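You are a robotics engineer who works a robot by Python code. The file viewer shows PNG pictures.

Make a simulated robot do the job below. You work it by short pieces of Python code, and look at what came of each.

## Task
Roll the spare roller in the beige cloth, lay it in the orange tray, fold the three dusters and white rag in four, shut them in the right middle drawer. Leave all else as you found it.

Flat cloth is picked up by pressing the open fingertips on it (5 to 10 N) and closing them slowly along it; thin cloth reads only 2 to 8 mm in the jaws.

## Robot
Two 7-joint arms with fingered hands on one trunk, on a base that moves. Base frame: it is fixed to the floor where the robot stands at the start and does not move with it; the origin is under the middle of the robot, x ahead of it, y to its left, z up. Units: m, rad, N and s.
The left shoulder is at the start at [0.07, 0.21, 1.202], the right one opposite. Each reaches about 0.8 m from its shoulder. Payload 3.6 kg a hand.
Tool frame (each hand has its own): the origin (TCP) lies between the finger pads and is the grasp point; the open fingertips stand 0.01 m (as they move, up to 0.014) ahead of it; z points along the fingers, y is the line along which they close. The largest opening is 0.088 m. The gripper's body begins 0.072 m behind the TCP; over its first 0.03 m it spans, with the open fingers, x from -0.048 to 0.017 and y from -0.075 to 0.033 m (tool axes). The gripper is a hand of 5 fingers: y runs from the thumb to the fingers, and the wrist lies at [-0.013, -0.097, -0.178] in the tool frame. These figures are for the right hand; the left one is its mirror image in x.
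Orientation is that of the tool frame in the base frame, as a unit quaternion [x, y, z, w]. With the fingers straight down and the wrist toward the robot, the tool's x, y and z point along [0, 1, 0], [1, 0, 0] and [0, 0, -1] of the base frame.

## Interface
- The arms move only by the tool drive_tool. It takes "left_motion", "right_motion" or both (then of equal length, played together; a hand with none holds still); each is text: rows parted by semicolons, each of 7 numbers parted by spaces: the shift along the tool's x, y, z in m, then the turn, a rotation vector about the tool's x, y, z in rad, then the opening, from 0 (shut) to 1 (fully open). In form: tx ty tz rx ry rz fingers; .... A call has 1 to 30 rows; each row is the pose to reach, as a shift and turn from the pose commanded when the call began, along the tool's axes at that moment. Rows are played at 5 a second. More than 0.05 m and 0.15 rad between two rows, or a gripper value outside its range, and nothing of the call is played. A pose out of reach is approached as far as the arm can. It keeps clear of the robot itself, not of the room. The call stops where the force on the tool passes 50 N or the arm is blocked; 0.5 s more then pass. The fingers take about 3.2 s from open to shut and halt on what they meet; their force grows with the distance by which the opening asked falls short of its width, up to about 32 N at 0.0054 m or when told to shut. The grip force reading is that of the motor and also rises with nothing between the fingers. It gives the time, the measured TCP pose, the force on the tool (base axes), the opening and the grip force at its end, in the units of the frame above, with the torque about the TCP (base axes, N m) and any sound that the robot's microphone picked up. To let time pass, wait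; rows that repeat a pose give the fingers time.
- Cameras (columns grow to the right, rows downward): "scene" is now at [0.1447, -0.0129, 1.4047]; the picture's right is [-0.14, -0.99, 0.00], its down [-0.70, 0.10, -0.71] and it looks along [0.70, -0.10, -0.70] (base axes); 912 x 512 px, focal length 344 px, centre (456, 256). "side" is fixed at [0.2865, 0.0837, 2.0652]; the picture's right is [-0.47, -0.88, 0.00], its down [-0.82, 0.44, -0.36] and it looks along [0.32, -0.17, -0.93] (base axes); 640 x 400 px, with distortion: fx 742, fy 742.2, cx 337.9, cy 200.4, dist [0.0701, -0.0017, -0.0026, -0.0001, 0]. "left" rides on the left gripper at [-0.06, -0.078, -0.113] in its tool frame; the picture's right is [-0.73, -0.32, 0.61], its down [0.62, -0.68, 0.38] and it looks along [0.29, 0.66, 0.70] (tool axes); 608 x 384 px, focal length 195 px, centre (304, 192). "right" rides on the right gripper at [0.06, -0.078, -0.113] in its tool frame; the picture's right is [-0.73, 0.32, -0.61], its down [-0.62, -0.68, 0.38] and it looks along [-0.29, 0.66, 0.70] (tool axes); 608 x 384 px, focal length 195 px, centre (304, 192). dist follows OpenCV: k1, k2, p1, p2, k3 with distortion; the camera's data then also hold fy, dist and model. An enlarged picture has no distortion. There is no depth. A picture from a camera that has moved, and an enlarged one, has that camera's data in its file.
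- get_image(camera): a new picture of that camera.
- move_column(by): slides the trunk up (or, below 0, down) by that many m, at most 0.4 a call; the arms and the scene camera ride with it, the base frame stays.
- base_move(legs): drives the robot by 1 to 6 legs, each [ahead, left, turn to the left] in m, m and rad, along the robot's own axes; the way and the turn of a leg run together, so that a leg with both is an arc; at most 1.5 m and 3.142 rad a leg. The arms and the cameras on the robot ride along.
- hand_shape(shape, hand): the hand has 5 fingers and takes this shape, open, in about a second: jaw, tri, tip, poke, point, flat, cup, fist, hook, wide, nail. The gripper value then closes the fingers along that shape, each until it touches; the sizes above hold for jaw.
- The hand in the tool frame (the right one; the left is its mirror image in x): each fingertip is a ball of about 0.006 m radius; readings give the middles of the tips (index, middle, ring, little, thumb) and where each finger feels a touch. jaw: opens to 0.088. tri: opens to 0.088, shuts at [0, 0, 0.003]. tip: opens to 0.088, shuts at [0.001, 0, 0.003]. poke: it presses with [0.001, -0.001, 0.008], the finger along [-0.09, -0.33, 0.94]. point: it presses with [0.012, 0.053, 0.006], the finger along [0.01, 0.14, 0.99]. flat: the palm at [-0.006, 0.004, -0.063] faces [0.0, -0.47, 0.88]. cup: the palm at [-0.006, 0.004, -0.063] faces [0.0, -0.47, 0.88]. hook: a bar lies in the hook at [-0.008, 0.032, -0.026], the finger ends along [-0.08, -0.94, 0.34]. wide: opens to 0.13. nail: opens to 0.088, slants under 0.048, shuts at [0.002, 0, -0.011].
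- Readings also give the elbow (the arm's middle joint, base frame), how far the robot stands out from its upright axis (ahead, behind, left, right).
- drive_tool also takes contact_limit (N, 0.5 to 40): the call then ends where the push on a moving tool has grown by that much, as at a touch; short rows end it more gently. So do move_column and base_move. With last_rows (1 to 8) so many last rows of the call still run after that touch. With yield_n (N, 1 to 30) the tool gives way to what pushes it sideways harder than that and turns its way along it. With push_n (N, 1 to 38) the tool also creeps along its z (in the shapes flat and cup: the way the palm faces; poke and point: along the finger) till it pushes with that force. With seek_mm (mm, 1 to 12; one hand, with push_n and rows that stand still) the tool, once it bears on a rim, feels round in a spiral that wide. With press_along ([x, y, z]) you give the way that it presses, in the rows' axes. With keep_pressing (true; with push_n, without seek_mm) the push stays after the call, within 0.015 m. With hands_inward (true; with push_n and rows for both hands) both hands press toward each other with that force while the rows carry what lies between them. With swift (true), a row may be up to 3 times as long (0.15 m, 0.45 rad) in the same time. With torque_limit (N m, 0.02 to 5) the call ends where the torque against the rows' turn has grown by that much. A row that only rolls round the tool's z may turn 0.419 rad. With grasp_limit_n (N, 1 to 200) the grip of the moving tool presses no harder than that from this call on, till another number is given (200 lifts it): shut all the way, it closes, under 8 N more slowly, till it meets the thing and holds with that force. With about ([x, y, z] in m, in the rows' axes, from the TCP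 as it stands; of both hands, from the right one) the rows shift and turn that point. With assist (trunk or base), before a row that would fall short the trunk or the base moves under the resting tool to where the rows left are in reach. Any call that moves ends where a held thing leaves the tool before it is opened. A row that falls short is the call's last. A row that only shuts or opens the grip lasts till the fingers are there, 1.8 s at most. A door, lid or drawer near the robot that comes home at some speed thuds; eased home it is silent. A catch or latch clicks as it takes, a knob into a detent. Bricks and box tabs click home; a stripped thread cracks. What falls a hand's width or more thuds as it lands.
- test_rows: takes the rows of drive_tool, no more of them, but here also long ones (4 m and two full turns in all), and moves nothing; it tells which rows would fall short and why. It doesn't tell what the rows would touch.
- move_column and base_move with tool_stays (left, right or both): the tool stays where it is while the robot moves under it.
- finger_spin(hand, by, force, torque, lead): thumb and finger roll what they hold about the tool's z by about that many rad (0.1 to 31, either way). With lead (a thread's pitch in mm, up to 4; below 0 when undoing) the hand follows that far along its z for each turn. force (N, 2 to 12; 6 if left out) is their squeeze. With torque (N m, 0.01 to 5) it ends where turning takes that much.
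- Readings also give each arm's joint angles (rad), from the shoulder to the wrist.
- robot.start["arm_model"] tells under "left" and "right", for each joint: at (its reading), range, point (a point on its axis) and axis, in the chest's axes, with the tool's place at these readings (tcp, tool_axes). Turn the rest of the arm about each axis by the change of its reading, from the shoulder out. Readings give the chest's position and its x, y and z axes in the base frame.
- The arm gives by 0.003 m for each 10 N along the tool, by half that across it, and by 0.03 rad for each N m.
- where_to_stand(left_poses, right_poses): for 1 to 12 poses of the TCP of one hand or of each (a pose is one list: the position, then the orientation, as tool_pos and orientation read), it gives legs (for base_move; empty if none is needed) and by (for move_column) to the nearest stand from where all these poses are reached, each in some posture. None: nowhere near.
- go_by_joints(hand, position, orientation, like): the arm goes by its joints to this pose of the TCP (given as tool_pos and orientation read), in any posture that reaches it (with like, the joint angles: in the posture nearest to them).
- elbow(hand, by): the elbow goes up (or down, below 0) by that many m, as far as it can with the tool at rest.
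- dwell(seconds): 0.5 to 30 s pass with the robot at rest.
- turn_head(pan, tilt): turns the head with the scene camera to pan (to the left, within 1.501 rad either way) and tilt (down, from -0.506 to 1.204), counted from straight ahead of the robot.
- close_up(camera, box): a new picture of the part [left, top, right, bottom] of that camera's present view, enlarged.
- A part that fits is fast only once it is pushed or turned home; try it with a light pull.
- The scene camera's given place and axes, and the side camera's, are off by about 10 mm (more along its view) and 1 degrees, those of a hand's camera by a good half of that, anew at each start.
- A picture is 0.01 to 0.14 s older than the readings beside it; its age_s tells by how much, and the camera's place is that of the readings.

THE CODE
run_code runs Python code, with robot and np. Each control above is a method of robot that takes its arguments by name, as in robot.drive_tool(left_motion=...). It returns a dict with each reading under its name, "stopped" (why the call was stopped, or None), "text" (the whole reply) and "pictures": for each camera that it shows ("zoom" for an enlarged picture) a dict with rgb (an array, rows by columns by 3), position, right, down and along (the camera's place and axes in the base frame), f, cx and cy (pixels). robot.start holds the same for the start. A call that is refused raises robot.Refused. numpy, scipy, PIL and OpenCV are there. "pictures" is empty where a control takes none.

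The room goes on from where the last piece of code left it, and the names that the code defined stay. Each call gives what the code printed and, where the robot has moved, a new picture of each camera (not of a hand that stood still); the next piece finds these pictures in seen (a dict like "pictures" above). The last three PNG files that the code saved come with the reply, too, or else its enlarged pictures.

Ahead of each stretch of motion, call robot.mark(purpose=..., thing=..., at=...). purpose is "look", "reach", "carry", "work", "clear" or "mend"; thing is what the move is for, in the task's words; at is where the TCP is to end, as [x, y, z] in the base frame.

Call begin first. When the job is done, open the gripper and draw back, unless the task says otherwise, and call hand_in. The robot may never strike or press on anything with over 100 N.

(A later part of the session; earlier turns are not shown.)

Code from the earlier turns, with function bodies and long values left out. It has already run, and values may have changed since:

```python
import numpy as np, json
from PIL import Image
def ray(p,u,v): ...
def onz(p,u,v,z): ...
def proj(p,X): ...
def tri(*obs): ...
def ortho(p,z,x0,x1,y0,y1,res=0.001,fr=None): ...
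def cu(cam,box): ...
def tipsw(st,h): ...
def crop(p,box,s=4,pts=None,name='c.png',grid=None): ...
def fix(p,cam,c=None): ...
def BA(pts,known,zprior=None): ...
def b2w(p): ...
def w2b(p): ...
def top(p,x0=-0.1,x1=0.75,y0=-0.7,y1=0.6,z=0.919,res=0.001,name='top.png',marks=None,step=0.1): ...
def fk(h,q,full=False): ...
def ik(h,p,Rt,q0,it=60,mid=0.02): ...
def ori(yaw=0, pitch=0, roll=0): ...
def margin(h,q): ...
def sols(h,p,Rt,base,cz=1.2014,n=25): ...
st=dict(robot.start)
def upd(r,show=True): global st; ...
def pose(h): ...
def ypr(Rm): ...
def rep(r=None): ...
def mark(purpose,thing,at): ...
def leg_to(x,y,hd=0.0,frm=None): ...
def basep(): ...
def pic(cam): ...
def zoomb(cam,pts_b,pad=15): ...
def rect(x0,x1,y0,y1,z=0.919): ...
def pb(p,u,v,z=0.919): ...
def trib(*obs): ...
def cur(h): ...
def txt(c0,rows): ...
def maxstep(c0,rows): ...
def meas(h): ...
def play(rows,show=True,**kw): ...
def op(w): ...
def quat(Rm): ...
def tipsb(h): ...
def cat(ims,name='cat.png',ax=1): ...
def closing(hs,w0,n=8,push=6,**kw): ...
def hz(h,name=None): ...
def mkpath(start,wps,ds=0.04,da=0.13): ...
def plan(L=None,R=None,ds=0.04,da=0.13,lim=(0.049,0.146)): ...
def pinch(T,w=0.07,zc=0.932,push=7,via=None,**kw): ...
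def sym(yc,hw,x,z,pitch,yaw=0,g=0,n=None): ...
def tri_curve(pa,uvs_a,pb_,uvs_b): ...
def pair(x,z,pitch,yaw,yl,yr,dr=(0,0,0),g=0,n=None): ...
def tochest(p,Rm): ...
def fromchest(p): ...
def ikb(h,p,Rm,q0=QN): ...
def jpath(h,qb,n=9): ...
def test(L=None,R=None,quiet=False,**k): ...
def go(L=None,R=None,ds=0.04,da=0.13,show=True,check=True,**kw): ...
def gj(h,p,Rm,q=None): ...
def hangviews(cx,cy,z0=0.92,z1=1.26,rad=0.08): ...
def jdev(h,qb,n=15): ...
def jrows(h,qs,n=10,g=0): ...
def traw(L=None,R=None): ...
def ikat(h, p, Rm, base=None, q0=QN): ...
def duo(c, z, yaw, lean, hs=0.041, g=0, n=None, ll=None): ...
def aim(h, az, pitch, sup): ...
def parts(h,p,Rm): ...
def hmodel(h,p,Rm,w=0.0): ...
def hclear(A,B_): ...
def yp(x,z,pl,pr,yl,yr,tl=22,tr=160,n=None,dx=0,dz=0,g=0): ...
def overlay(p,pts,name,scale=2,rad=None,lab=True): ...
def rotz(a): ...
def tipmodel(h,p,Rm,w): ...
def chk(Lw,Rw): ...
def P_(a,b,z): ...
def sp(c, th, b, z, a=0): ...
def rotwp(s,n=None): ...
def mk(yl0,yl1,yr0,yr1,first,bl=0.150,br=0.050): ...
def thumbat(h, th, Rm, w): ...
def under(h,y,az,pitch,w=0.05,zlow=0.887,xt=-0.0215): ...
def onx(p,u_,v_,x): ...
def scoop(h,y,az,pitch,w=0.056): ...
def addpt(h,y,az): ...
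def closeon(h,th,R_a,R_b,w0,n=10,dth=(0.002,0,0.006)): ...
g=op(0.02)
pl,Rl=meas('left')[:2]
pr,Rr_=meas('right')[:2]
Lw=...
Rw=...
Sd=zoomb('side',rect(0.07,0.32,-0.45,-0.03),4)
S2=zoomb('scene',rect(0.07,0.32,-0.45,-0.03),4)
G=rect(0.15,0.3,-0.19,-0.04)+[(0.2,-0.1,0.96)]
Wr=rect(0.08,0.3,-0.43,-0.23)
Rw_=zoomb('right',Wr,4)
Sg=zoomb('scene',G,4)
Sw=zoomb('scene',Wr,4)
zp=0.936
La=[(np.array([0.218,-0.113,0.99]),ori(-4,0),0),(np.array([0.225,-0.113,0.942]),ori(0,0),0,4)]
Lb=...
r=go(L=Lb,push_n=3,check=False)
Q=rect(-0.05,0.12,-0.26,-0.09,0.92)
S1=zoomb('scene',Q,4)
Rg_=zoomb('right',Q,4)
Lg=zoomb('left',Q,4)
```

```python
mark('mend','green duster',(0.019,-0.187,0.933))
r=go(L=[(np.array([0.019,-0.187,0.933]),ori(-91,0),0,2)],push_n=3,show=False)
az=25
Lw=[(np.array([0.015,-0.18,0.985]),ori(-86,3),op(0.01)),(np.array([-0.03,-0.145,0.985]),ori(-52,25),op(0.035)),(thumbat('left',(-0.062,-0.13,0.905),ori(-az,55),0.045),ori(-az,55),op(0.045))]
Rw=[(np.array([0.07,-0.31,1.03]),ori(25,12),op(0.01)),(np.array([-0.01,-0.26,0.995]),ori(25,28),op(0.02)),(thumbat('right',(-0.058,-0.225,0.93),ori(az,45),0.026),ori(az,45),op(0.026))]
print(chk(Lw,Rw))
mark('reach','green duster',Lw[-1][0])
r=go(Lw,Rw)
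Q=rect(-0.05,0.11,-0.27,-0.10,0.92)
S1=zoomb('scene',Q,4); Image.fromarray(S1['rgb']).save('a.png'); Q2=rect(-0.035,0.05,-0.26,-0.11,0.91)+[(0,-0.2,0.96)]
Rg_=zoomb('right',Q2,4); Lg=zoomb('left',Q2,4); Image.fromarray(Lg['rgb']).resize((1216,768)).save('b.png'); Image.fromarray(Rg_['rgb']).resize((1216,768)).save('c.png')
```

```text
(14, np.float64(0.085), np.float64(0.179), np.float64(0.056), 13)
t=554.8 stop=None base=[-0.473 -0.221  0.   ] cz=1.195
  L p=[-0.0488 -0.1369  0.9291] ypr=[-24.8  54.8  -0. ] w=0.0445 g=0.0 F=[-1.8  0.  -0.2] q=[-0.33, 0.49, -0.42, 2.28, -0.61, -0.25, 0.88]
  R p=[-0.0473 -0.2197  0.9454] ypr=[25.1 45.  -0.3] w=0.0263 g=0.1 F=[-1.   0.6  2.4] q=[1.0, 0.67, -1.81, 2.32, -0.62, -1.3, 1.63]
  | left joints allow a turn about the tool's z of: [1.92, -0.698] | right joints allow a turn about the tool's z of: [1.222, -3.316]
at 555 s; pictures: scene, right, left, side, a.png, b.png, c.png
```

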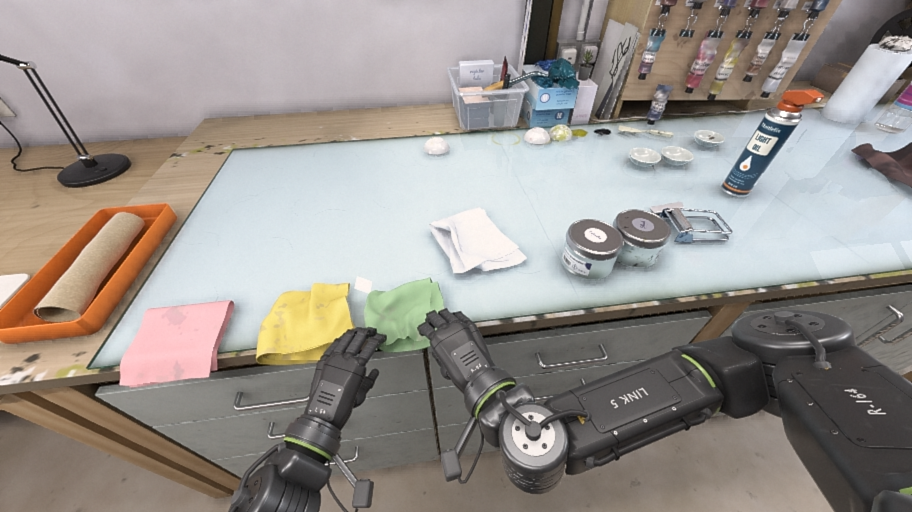

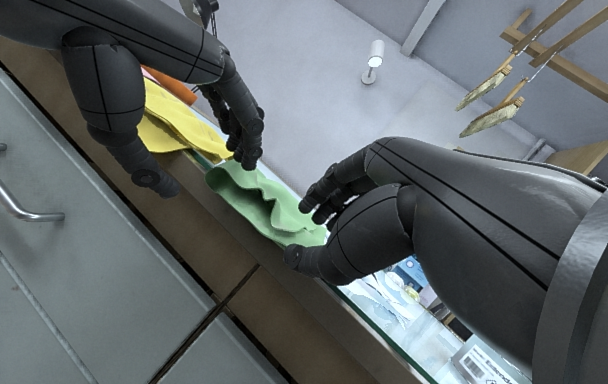

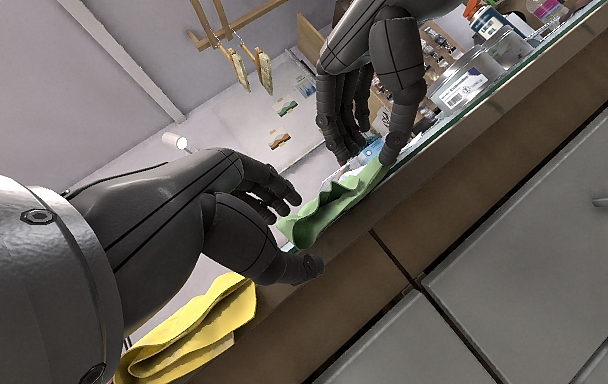

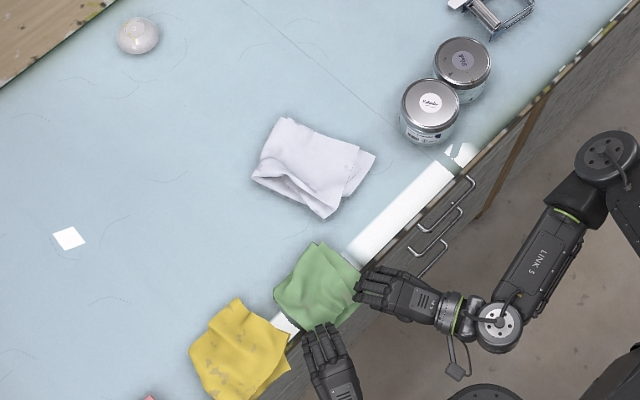

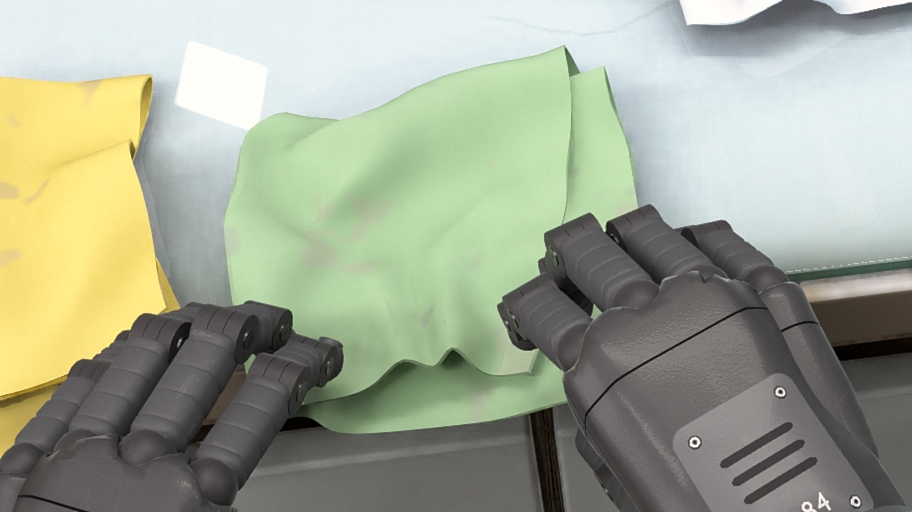

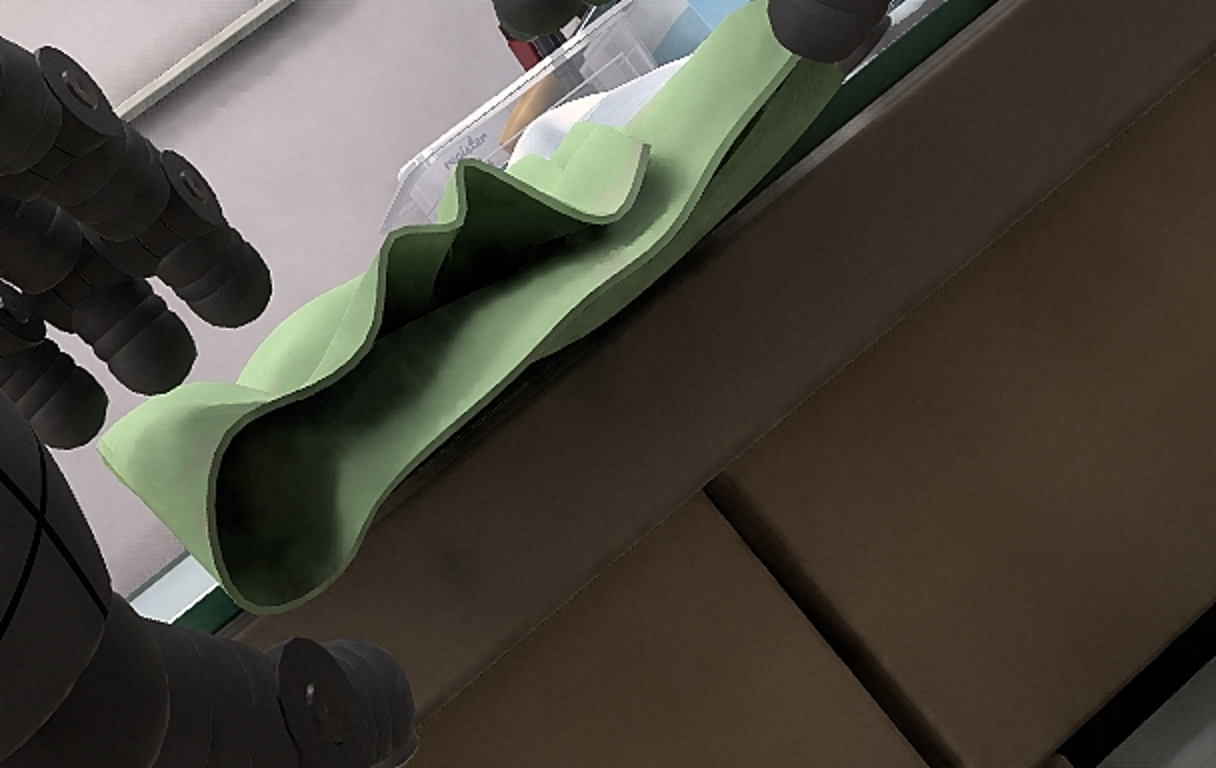

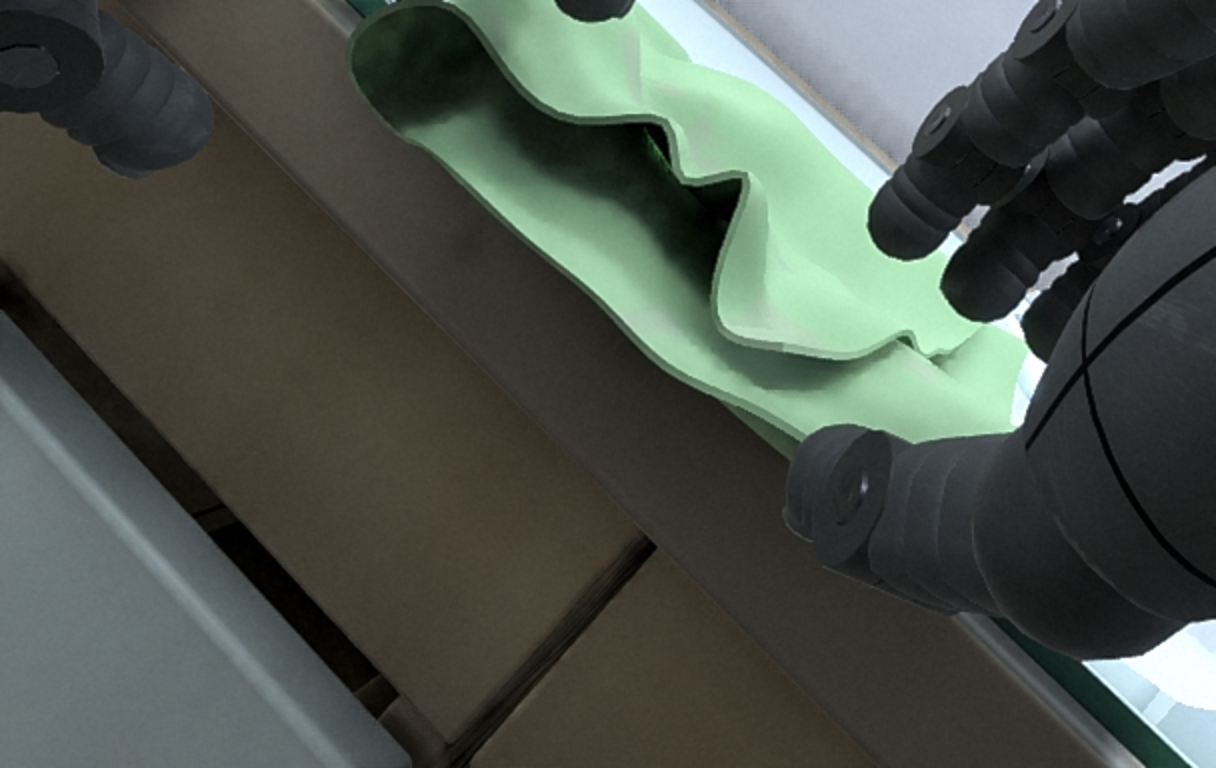

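```python
print('c1',trib((Lg,648/2,147/2),(Rg_,783/2,346/2),(S1,533,374)))
print('pleat2',trib((Lg,464/2,163/2),(Rg_,745/2,176/2),(S1,452,348)))
print('pleat1',trib((Lg,392/2,234/2),(Rg_,668/2,122/2),(S1,404,360)))
print('valley',trib((Lg,605/2,220/2),(Rg_,720/2,325/2)))
Sd=zoomb('side',Q,4); Image.fromarray(Sd['rgb']).resize((1280,794)).save('a.png')
l2=[(300,416),(330,431),(380,433),(440,428),(500,420),(565,403),(620,385)]
print('layer2',tri_curve(Lg,np.array([(385,495),(450,435),(530,360),(600,290),(680,220),(740,125)])/2,S1,l2).round(4))
print('loop',[onx(Lg,a/2,b/2,-0.027).round(4) for a,b in [(212,500),(225,585),(270,612),(340,570),(235,430)]],[onx(Rg_,a/2,b/2,-0.027).round(4) for a,b in [(350,55),(375,115),(415,140),(440,3)]])
```

```text
c1 (array([-0.0331, -0.2069,  0.9311]), [0.0009, 0.001, 0.0014])
pleat2 (array([-0.0302, -0.1857,  0.9449]), [0.0006, 0.0007, 0.0003])
pleat1 (array([-0.031 , -0.1716,  0.9432]), [0.0006, 0.0007, 0.0003])
valley (array([-0.0275, -0.1967,  0.9264]), [0.0, 0.0])
layer2 [[-0.0364 -0.1489  0.9168  0.0001]
 [-0.0387 -0.1595  0.9178  0.0001]
 [-0.0402 -0.1731  0.9189  0.0001]
 [-0.0414 -0.1854  0.9203  0.0001]
 [-0.0413 -0.1994  0.9208  0.0001]
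 [-0.0418 -0.2138  0.9254  0.    ]]
loop [array([-0.027 , -0.1311,  0.9297]), array([-0.027 , -0.1259,  0.9201]), array([-0.027 , -0.1284,  0.9138]), array([-0.027 , -0.1389,  0.9123]), array([-0.027 , -0.139 ,  0.9351])] [array([-0.027 , -0.1241,  0.917 ]), array([-0.027 , -0.1338,  0.9129]), array([-0.027 , -0.1415,  0.9145]), array([-0.027 , -0.1299,  0.9328])]
at 555 s; pictures: a.png
```

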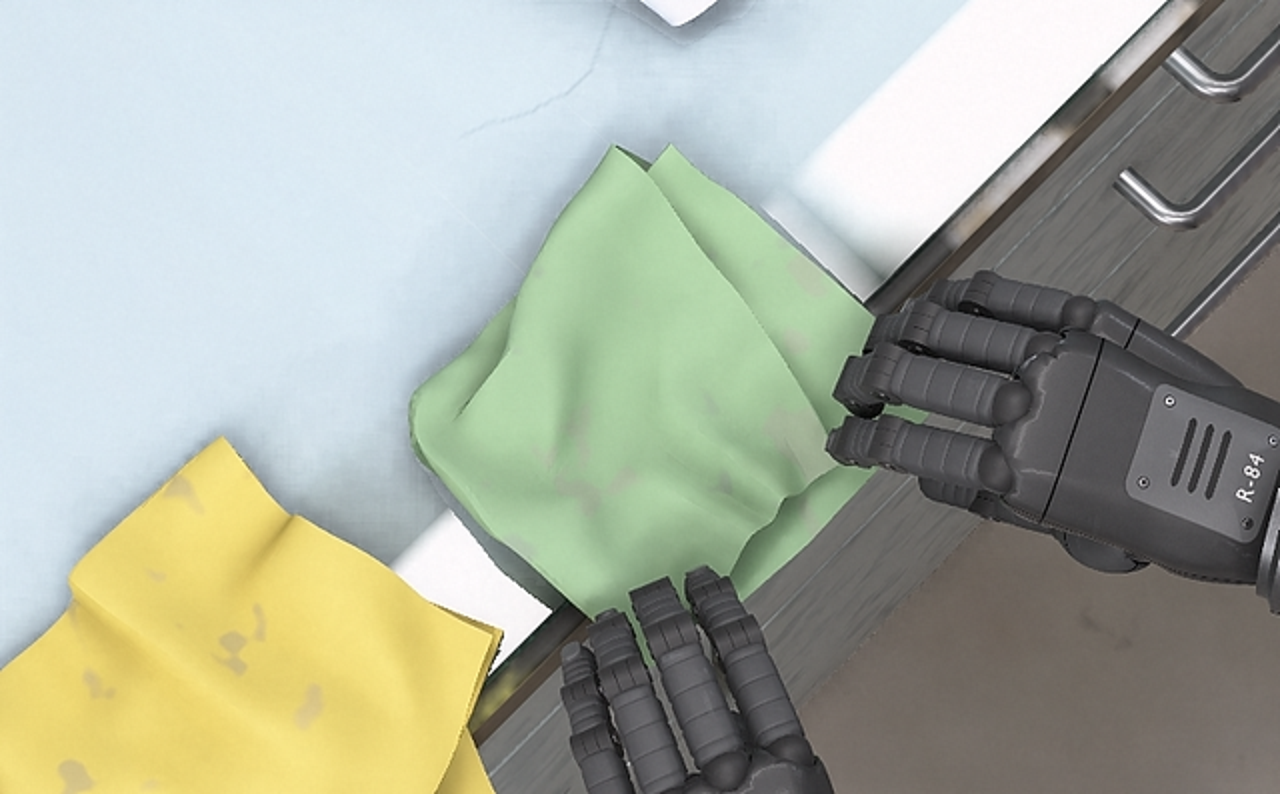

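```python
Rm=ori(-25,55); w=0.05
W=[(thumbat('left',(-0.04,-0.134,0.901),Rm,w),Rm,op(w),2),(thumbat('left',(-0.0195,-0.142,0.902),Rm,w),Rm,op(w),2),(thumbat('left',(-0.019,-0.142,0.912),Rm,w),Rm,op(w),1)]
rows=plan(L=W); rows['left']+=closeon('left',(-0.019,-0.142,0.912),Rm,ori(-25,52),w,n=9,dth=(0.002,0,0.016)); rows['left']+=[rows['left'][-1]]*2
mark('reach','green duster',rows['left'][-1][0])
r=play(rows,show=False); p,_=pose('left'); print(p,st['left_width'],st['left_gripper_force'])
mark('mend','green duster',p+[0.003,0,0.035])
r=go(L=[(p+[0.003,0,0.035],ori(-25,50),0,3)])
S1=zoomb('scene',Q,4); Image.fromarray(S1['rgb']).save('a.png'); Q2=rect(-0.035,0.05,-0.26,-0.11,0.91)+[(0,-0.15,0.98)]
Rg_=zoomb('right',Q2,4); Lg=zoomb('left',Q2,4); Image.fromarray(Lg['rgb']).resize((1216,768)).save('b.png'); Image.fromarray(Rg_['rgb']).resize((1216,768)).save('c.png')
```

```text
[-0.0146 -0.1433  0.9341] 0.0098 14.0
t=559.7 stop=None base=[-0.472 -0.221  0.   ] cz=1.195
  L p=[-0.012  -0.1433  0.9687] ypr=[-25.   50.3  -0. ] w=0.0095 g=14.2 F=[-1.   0.  -0.3] q=[-0.01, 0.64, -0.57, 2.34, -0.36, -0.56, 0.84]
  R p=[-0.0469 -0.2196  0.9453] ypr=[25.1 45.  -0.3] w=0.0263 g=0.0 F=[-1.   0.7  2.7] q=[1.0, 0.67, -1.81, 2.33, -0.62, -1.3, 1.63]
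  | left joints allow a turn about the tool's z of: [1.745, -1.047]
at 560 s; pictures: scene, left, side, a.png, b.png, c.png
```

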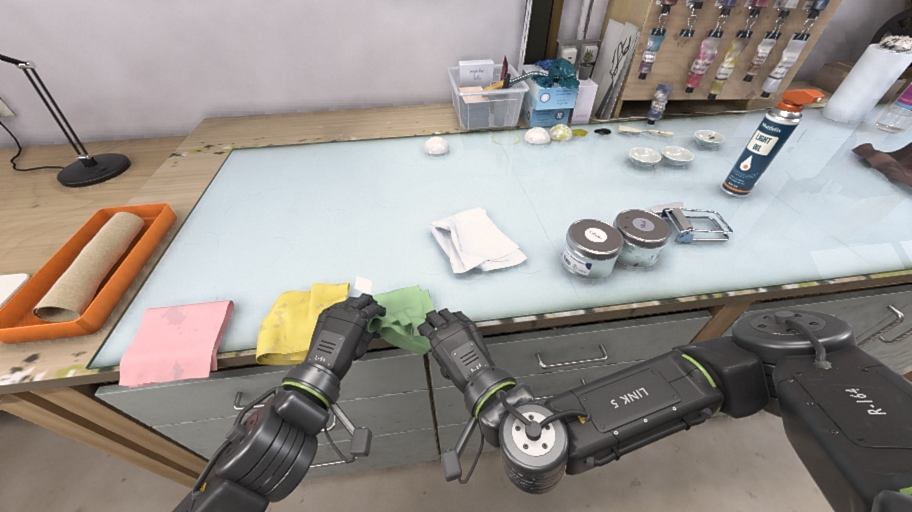

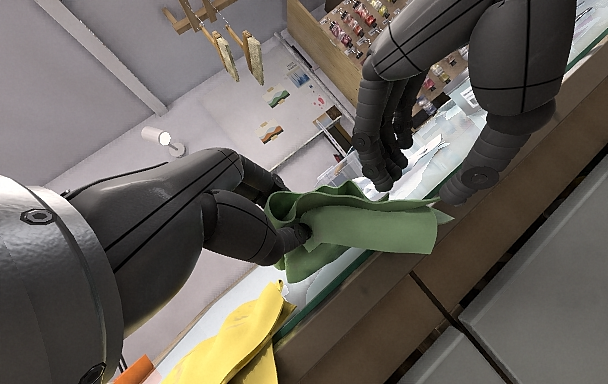

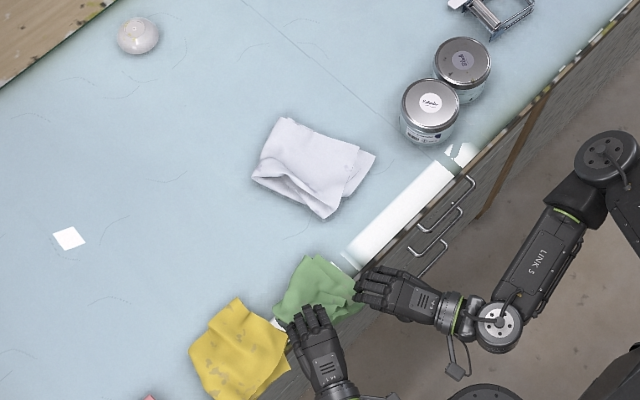

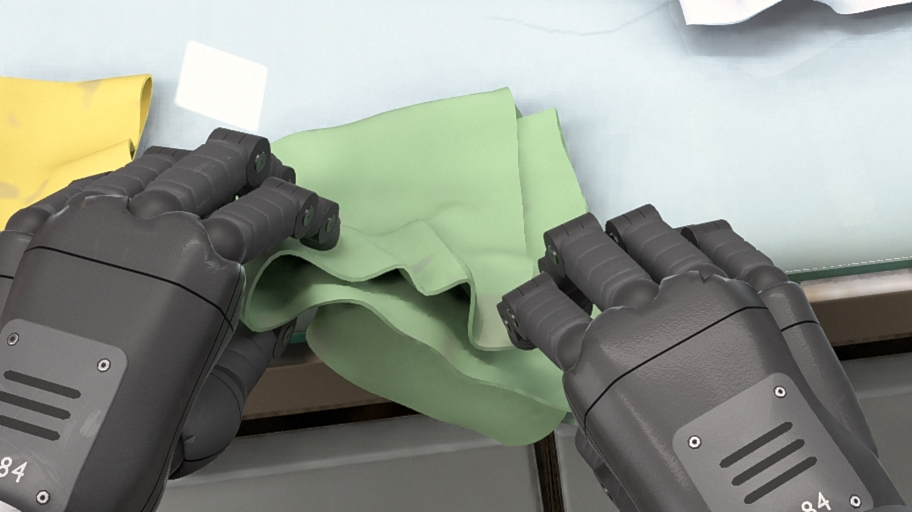

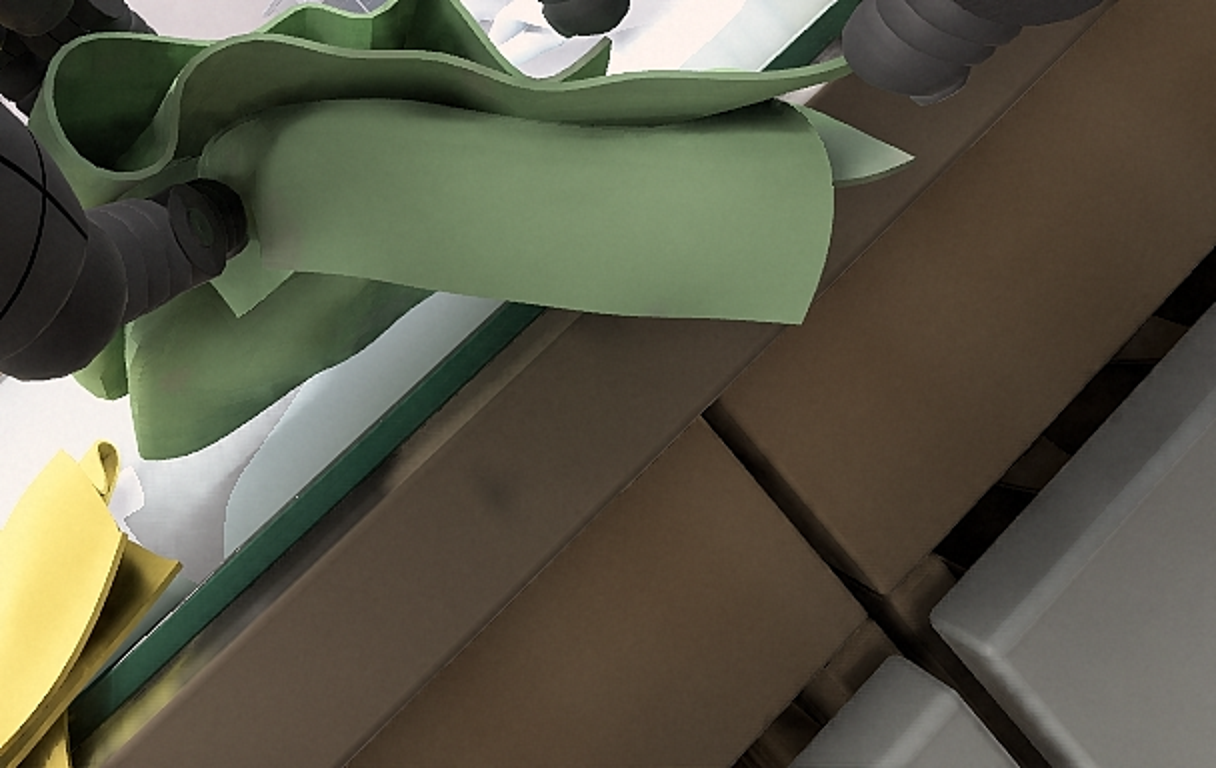

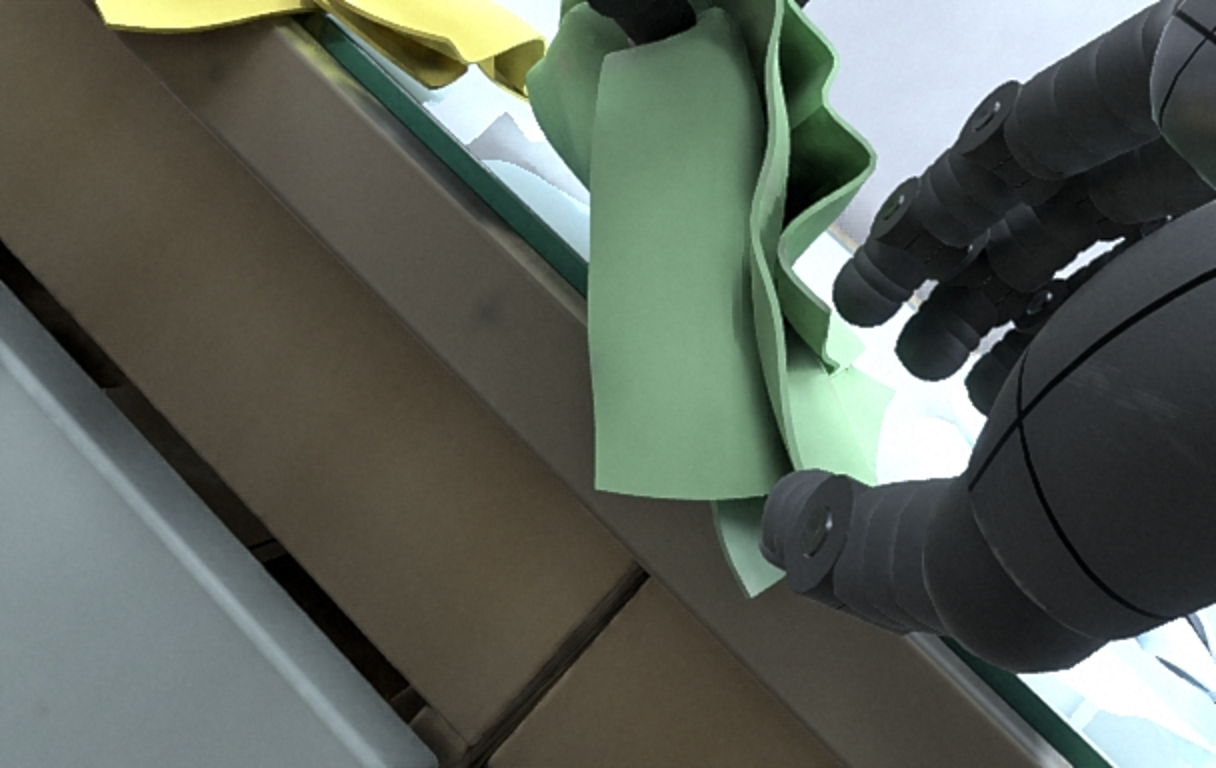

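```python
Lg2=fix(cu('left',[370,150,480,260]),'left'); Image.fromarray(Lg2['rgb']).resize((1216,768)).save('a.png')
Sd=zoomb('side',rect(-0.06,0.08,-0.27,-0.13,0.93),2); Image.fromarray(Sd['rgb']).resize((1280,794)).save('b.png')
print('c1',trib((Lg,608/2,38/2),(Rg_,832/2,372/2)),'c3',trib((Lg,912/2,158/2),(Rg_,752/2,597/2)),'c4',trib((Lg,802/2,323/2),(Rg_,596/2,489/2)))
print('valley',trib((Lg,535/2,78/2),(Rg_,782/2,252/2),(S1,478,347)),'pleat',trib((Lg,440/2,-5/2),(Rg_,874/2,160/2),(S1,470,283)))
l2S=[(300,296),(345,288),(390,310),(430,355),(470,378),(520,393),(570,415)]
print('layer2',tri_curve(Lg,np.array([(260,36),(400,52),(520,82),(620,76),(750,74),(845,62)])/2,S1,l2S+[(620,435)]).round(4))
fS=[(310,330),(345,303),(390,335),(430,372),(490,420),(520,443),(560,420)]
print('fold',tri_curve(Lg,np.array([(400,103),(550,124),(680,124),(780,102)])/2,Rg_,np.array([(715,10),(745,60),(755,150),(748,250),(760,380),(790,470)])/2).round(4))
```

```text
c1 (array([-0.0228, -0.2116,  0.9448]), [0.0028, 0.0028]) c3 (array([-0.0397, -0.2259,  0.911 ]), [0.0001, 0.0001]) c4 (array([-0.0414, -0.1968,  0.9066]), [0.0001, 0.0001])
valley (array([-0.036 , -0.1934,  0.953 ]), [0.0006, 0.0001, 0.0006]) pleat (array([-0.0277, -0.1935,  0.9723]), [0.0019, 0.0019, 0.0005])
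layer2 [[-0.0345 -0.1664  0.9828  0.    ]
 [-0.0423 -0.1783  0.9689  0.    ]
 [-0.0451 -0.1873  0.956   0.0001]
 [-0.0465 -0.1977  0.9483  0.    ]
 [-0.0478 -0.2109  0.9376  0.    ]
 [-0.0507 -0.2203  0.9316  0.    ]]
fold [[-0.0297 -0.1769  0.9622  0.    ]
 [-0.0338 -0.1909  0.9465  0.    ]
 [-0.0355 -0.2051  0.9347  0.    ]
 [-0.0394 -0.2167  0.9292  0.0002]]
at 560 s; pictures: a.png, b.png
```

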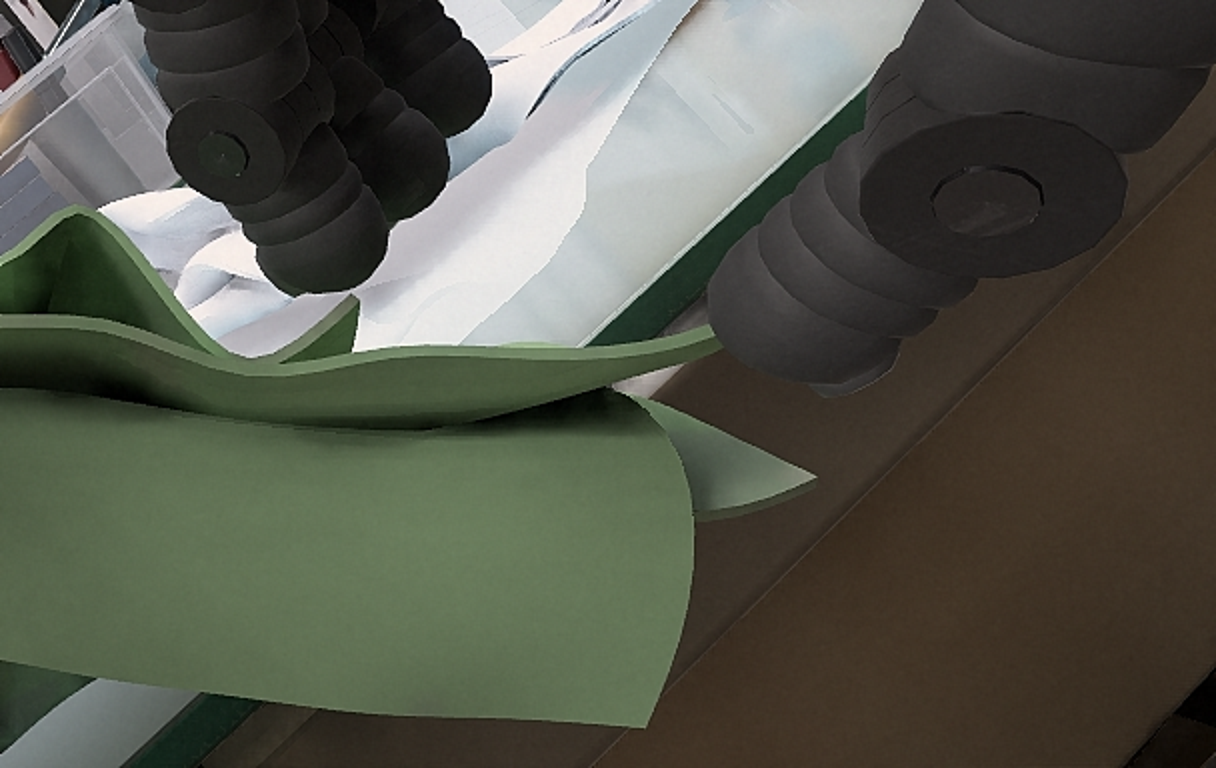

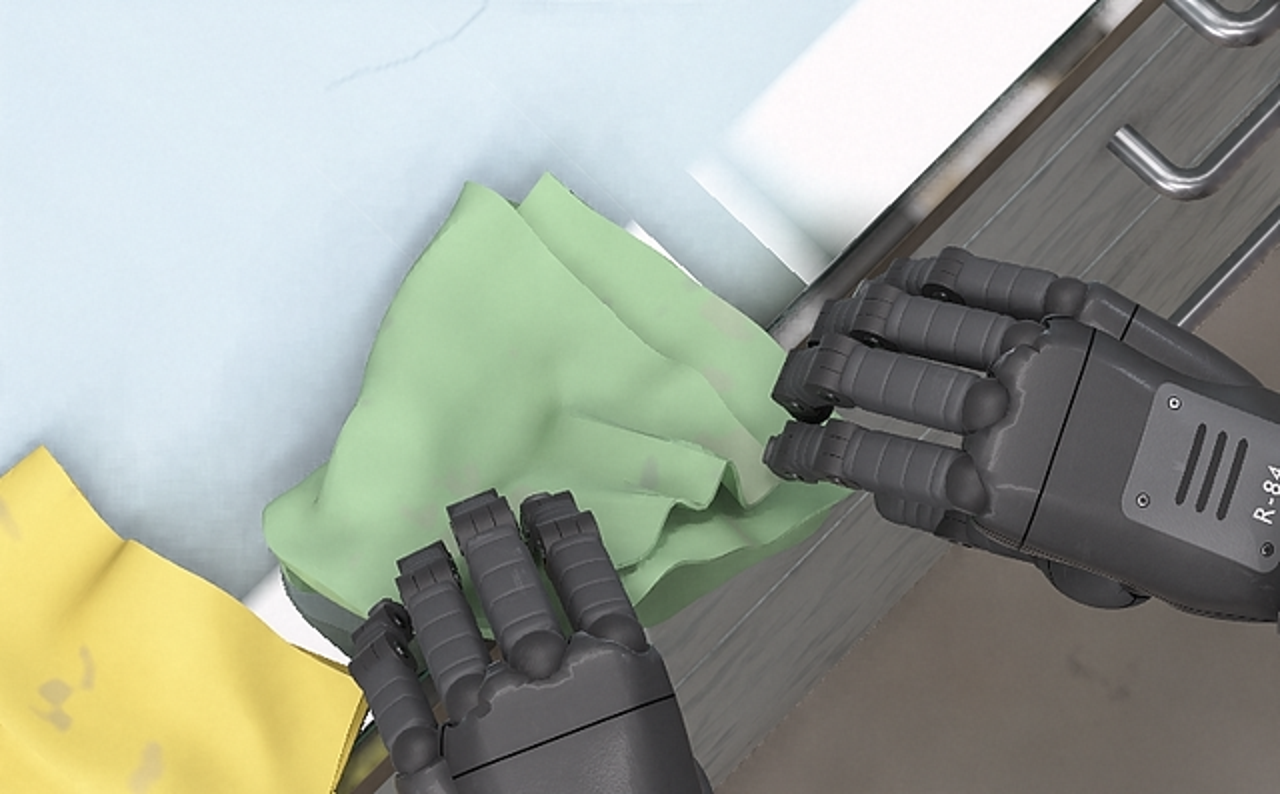

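```python
Rm=ori(25,55); w=0.056
def tw(th,n,R_=None,w_=None,h='right'):
    R_=Rm if R_ is None else R_; w_=w if w_ is None else w_
    return (thumbat(h,th,R_,w_),R_,op(w_),n)
W=[tw((-0.068,-0.218,0.926),2,ori(25,49),0.036),tw((-0.06,-0.210,0.928),4),tw((-0.043,-0.206,0.9295),2),tw((-0.042,-0.207,0.944),2),tw((-0.030,-0.208,0.962),3)]
print([hclear(hmodel('left',*pose('left'),0.01),hmodel('right',w_[0],w_[1],0.056)).round(3) for w_ in W])
mark('reach','green duster',W[-1][0])
r=go(R=W)
S1=zoomb('scene',Q,4); Image.fromarray(S1['rgb']).save('a.png'); Q2=rect(-0.05,0.03,-0.26,-0.13,0.91)+[(-0.03,-0.15,0.99),(-0.03,-0.25,0.99)]
Rg_=zoomb('right',Q2,4); Lg=zoomb('left',Q2,4); Image.fromarray(Lg['rgb']).resize((1216,768)).save('b.png'); Image.fromarray(Rg_['rgb']).resize((1216,768)).save('c.png'); print(tipsb('right').round(4))
```

```text
[np.float64(0.039), np.float64(0.028), np.float64(0.019), np.float64(0.02), np.float64(0.026)]
t=563.2 stop=None base=[-0.472 -0.221  0.   ] cz=1.194
  L p=[-0.012  -0.1434  0.9688] ypr=[-25.1  50.4  -0. ] w=0.0095 g=14.5 F=[-1.4  0.  -0.2] q=[-0.01, 0.64, -0.57, 2.34, -0.36, -0.56, 0.84]
  R p=[-0.0137 -0.1996  0.9912] ypr=[24.8 54.8  0.4] w=0.0546 g=0.0 F=[-1.3  0.7  2.5] q=[0.83, 0.63, -1.53, 2.26, -0.72, -1.15, 1.52]
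  | right joints allow a turn about the tool's z of: [1.222, -3.142]
[[ 0.0041 -0.1853  1.017 ]
 [ 0.0099 -0.1987  1.0168]
 [ 0.0144 -0.2115  1.0193]
 [ 0.0131 -0.2274  1.0266]
 [-0.0294 -0.2078  0.9613]]
at 563 s; pictures: scene, right, side, a.png, b.png, c.png
```

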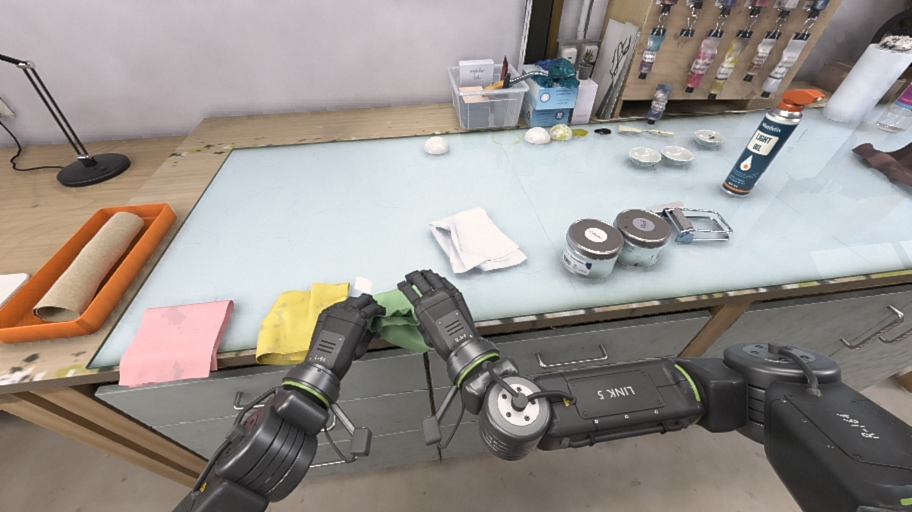

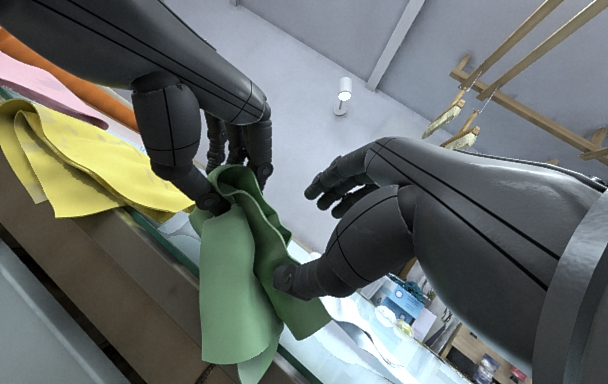

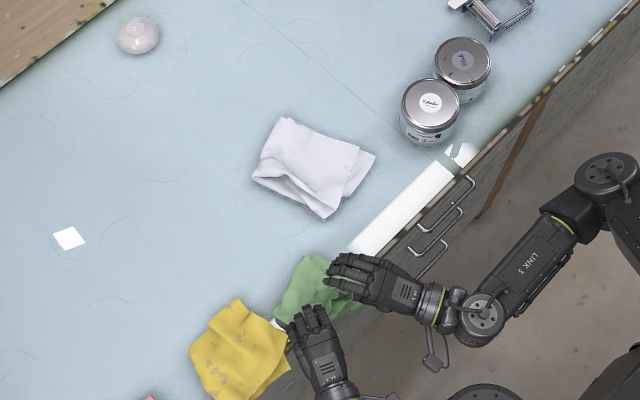

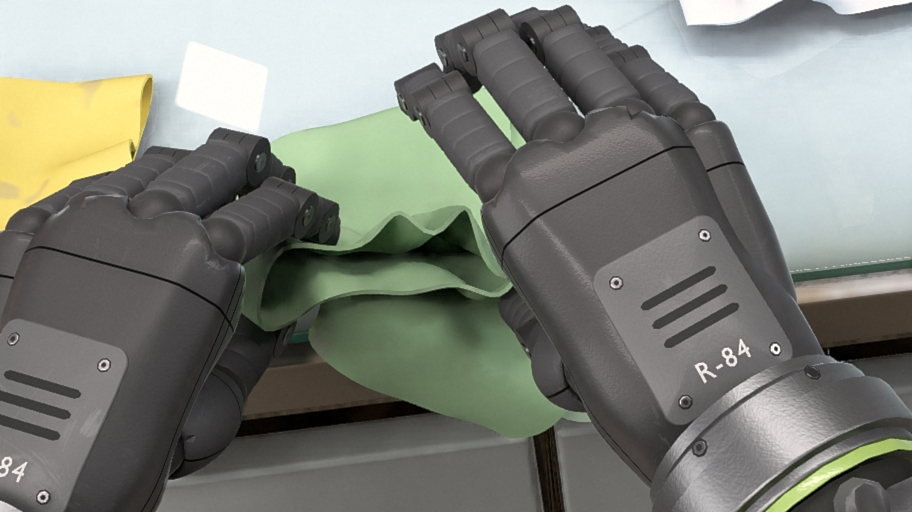

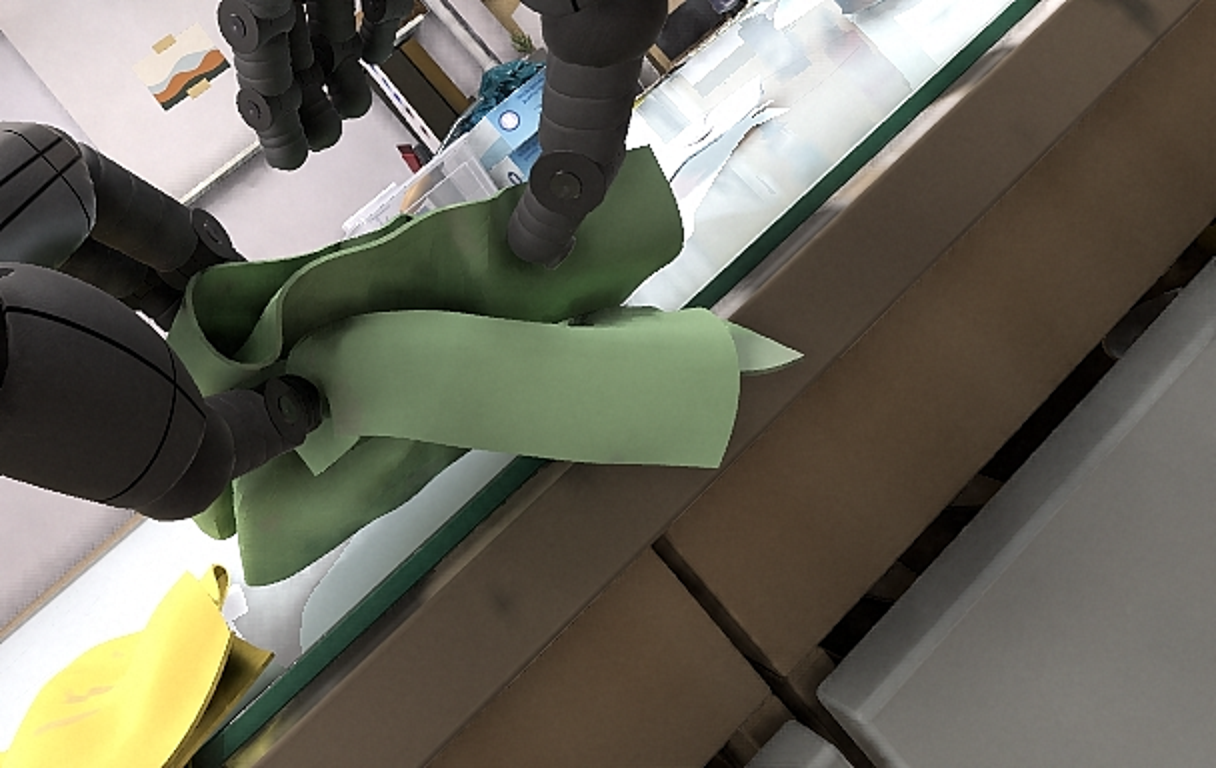

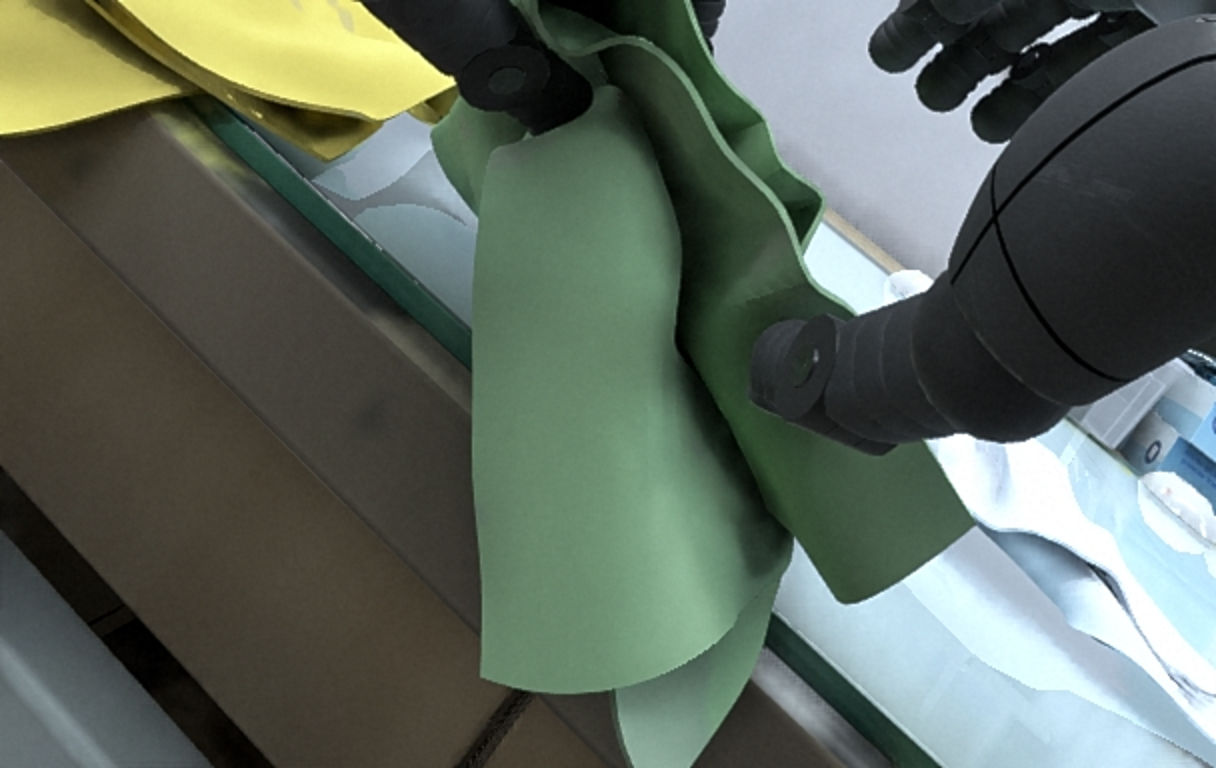

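```python
Sd=zoomb('side',rect(-0.05,0.04,-0.26,-0.15,0.96),2); Image.fromarray(Sd['rgb']).resize((1280,794)).save('a.png')
print('c2',trib((Lg,650/2,146/2),(Rg_,975/2,523/2)))
print('pleat2',trib((S1,466,208),(Rg_,822/2,200/2)),'pleat1',trib((S1,398,214),(Rg_,762/2,122/2)))
print('layer2',tri_curve(S1,[(400,293),(450,290),(490,294),(505,288)],Rg_,np.array([(640,42),(700,110),(770,200),(810,275),(850,312),(900,380)])/2).round(4))
print('layer1',tri_curve(S1,[(480,240),(490,262),(503,280)],Rg_,np.array([(822,200),(812,235),(803,262),(830,295)])/2).round(4))
```

```text
c2 (array([-0.0203, -0.2457,  0.9591]), [0.0004, 0.0004])
pleat2 (array([-0.0101, -0.1941,  0.9836]), [0.0006, 0.0006]) pleat1 (array([-0.013 , -0.1759,  0.9883]), [0.0002, 0.0002])
layer2 [[-0.0362 -0.1755  0.9839  0.0001]
 [-0.0347 -0.1888  0.9804  0.    ]
 [-0.0344 -0.1994  0.9757  0.    ]
 [-0.0324 -0.2036  0.9748  0.    ]]
layer1 [[-0.0147 -0.1974  0.974   0.    ]
 [-0.022  -0.1998  0.9731  0.    ]
 [-0.0291 -0.2031  0.9739  0.    ]]
at 563 s; pictures: a.png
```

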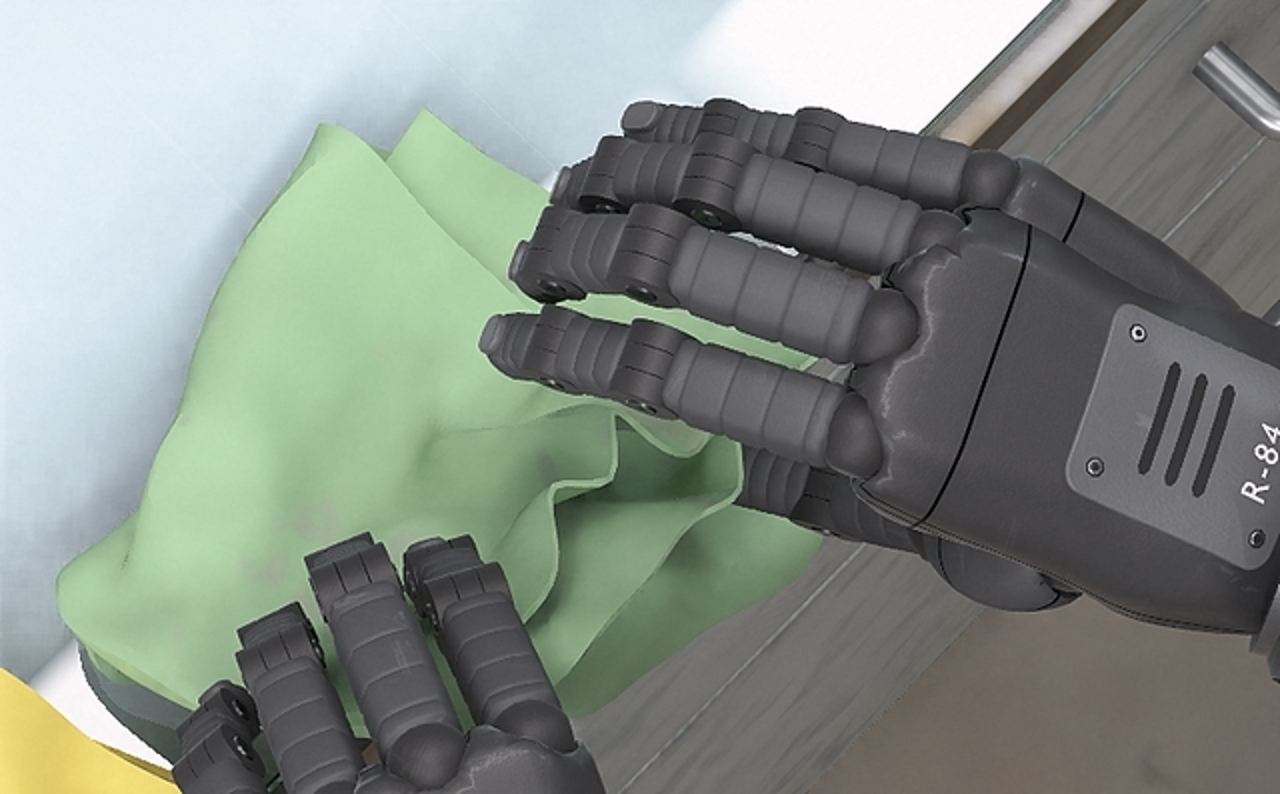

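```python
rep()
```

```text
t=563.2 stop=None base=[-0.472 -0.221  0.   ] cz=1.194
  L p=[-0.012  -0.1434  0.9688] ypr=[-25.1  50.4  -0. ] w=0.0095 g=14.5 F=[-1.4  0.  -0.2] q=[-0.01, 0.64, -0.57, 2.34, -0.36, -0.56, 0.84]
  R p=[-0.0137 -0.1996  0.9912] ypr=[24.8 54.8  0.4] w=0.0546 g=0.0 F=[-1.3  0.7  2.5] q=[0.83, 0.63, -1.53, 2.26, -0.72, -1.15, 1.52]
at 563 s; pictures: none, as the robot has not moved
```

```python
from PIL import Image
pts=[(-0.06,-0.28,0.89),(-0.06,-0.10,0.89),(0.08,-0.28,0.93),(0.08,-0.10,0.93),(-0.03,-0.2,1.01)]
zs=zoomb('scene',pts); Image.fromarray(zs['rgb']).save('a.png')
pl=pic('left'); pr=pic('right')
Image.fromarray(np.hstack([pl['rgb'],pr['rgb']])).save('b.png')
zd=zoomb('side',pts); Image.fromarray(zd['rgb']).save('c.png')
print(tipsb('right').round(4)); print(tipsb('left').round(4))
```

```text
[[ 0.0041 -0.1853  1.017 ]
 [ 0.0099 -0.1987  1.0168]
 [ 0.0144 -0.2115  1.0193]
 [ 0.0131 -0.2274  1.0266]
 [-0.0294 -0.2078  0.9613]]
[[-0.0059 -0.1524  0.9743]
 [-0.001  -0.1386  0.9748]
 [ 0.0016 -0.124   0.9733]
 [ 0.001  -0.109   0.9806]
 [-0.0143 -0.1436  0.9659]]
at 563 s; pictures: a.png, b.png, c.png
```

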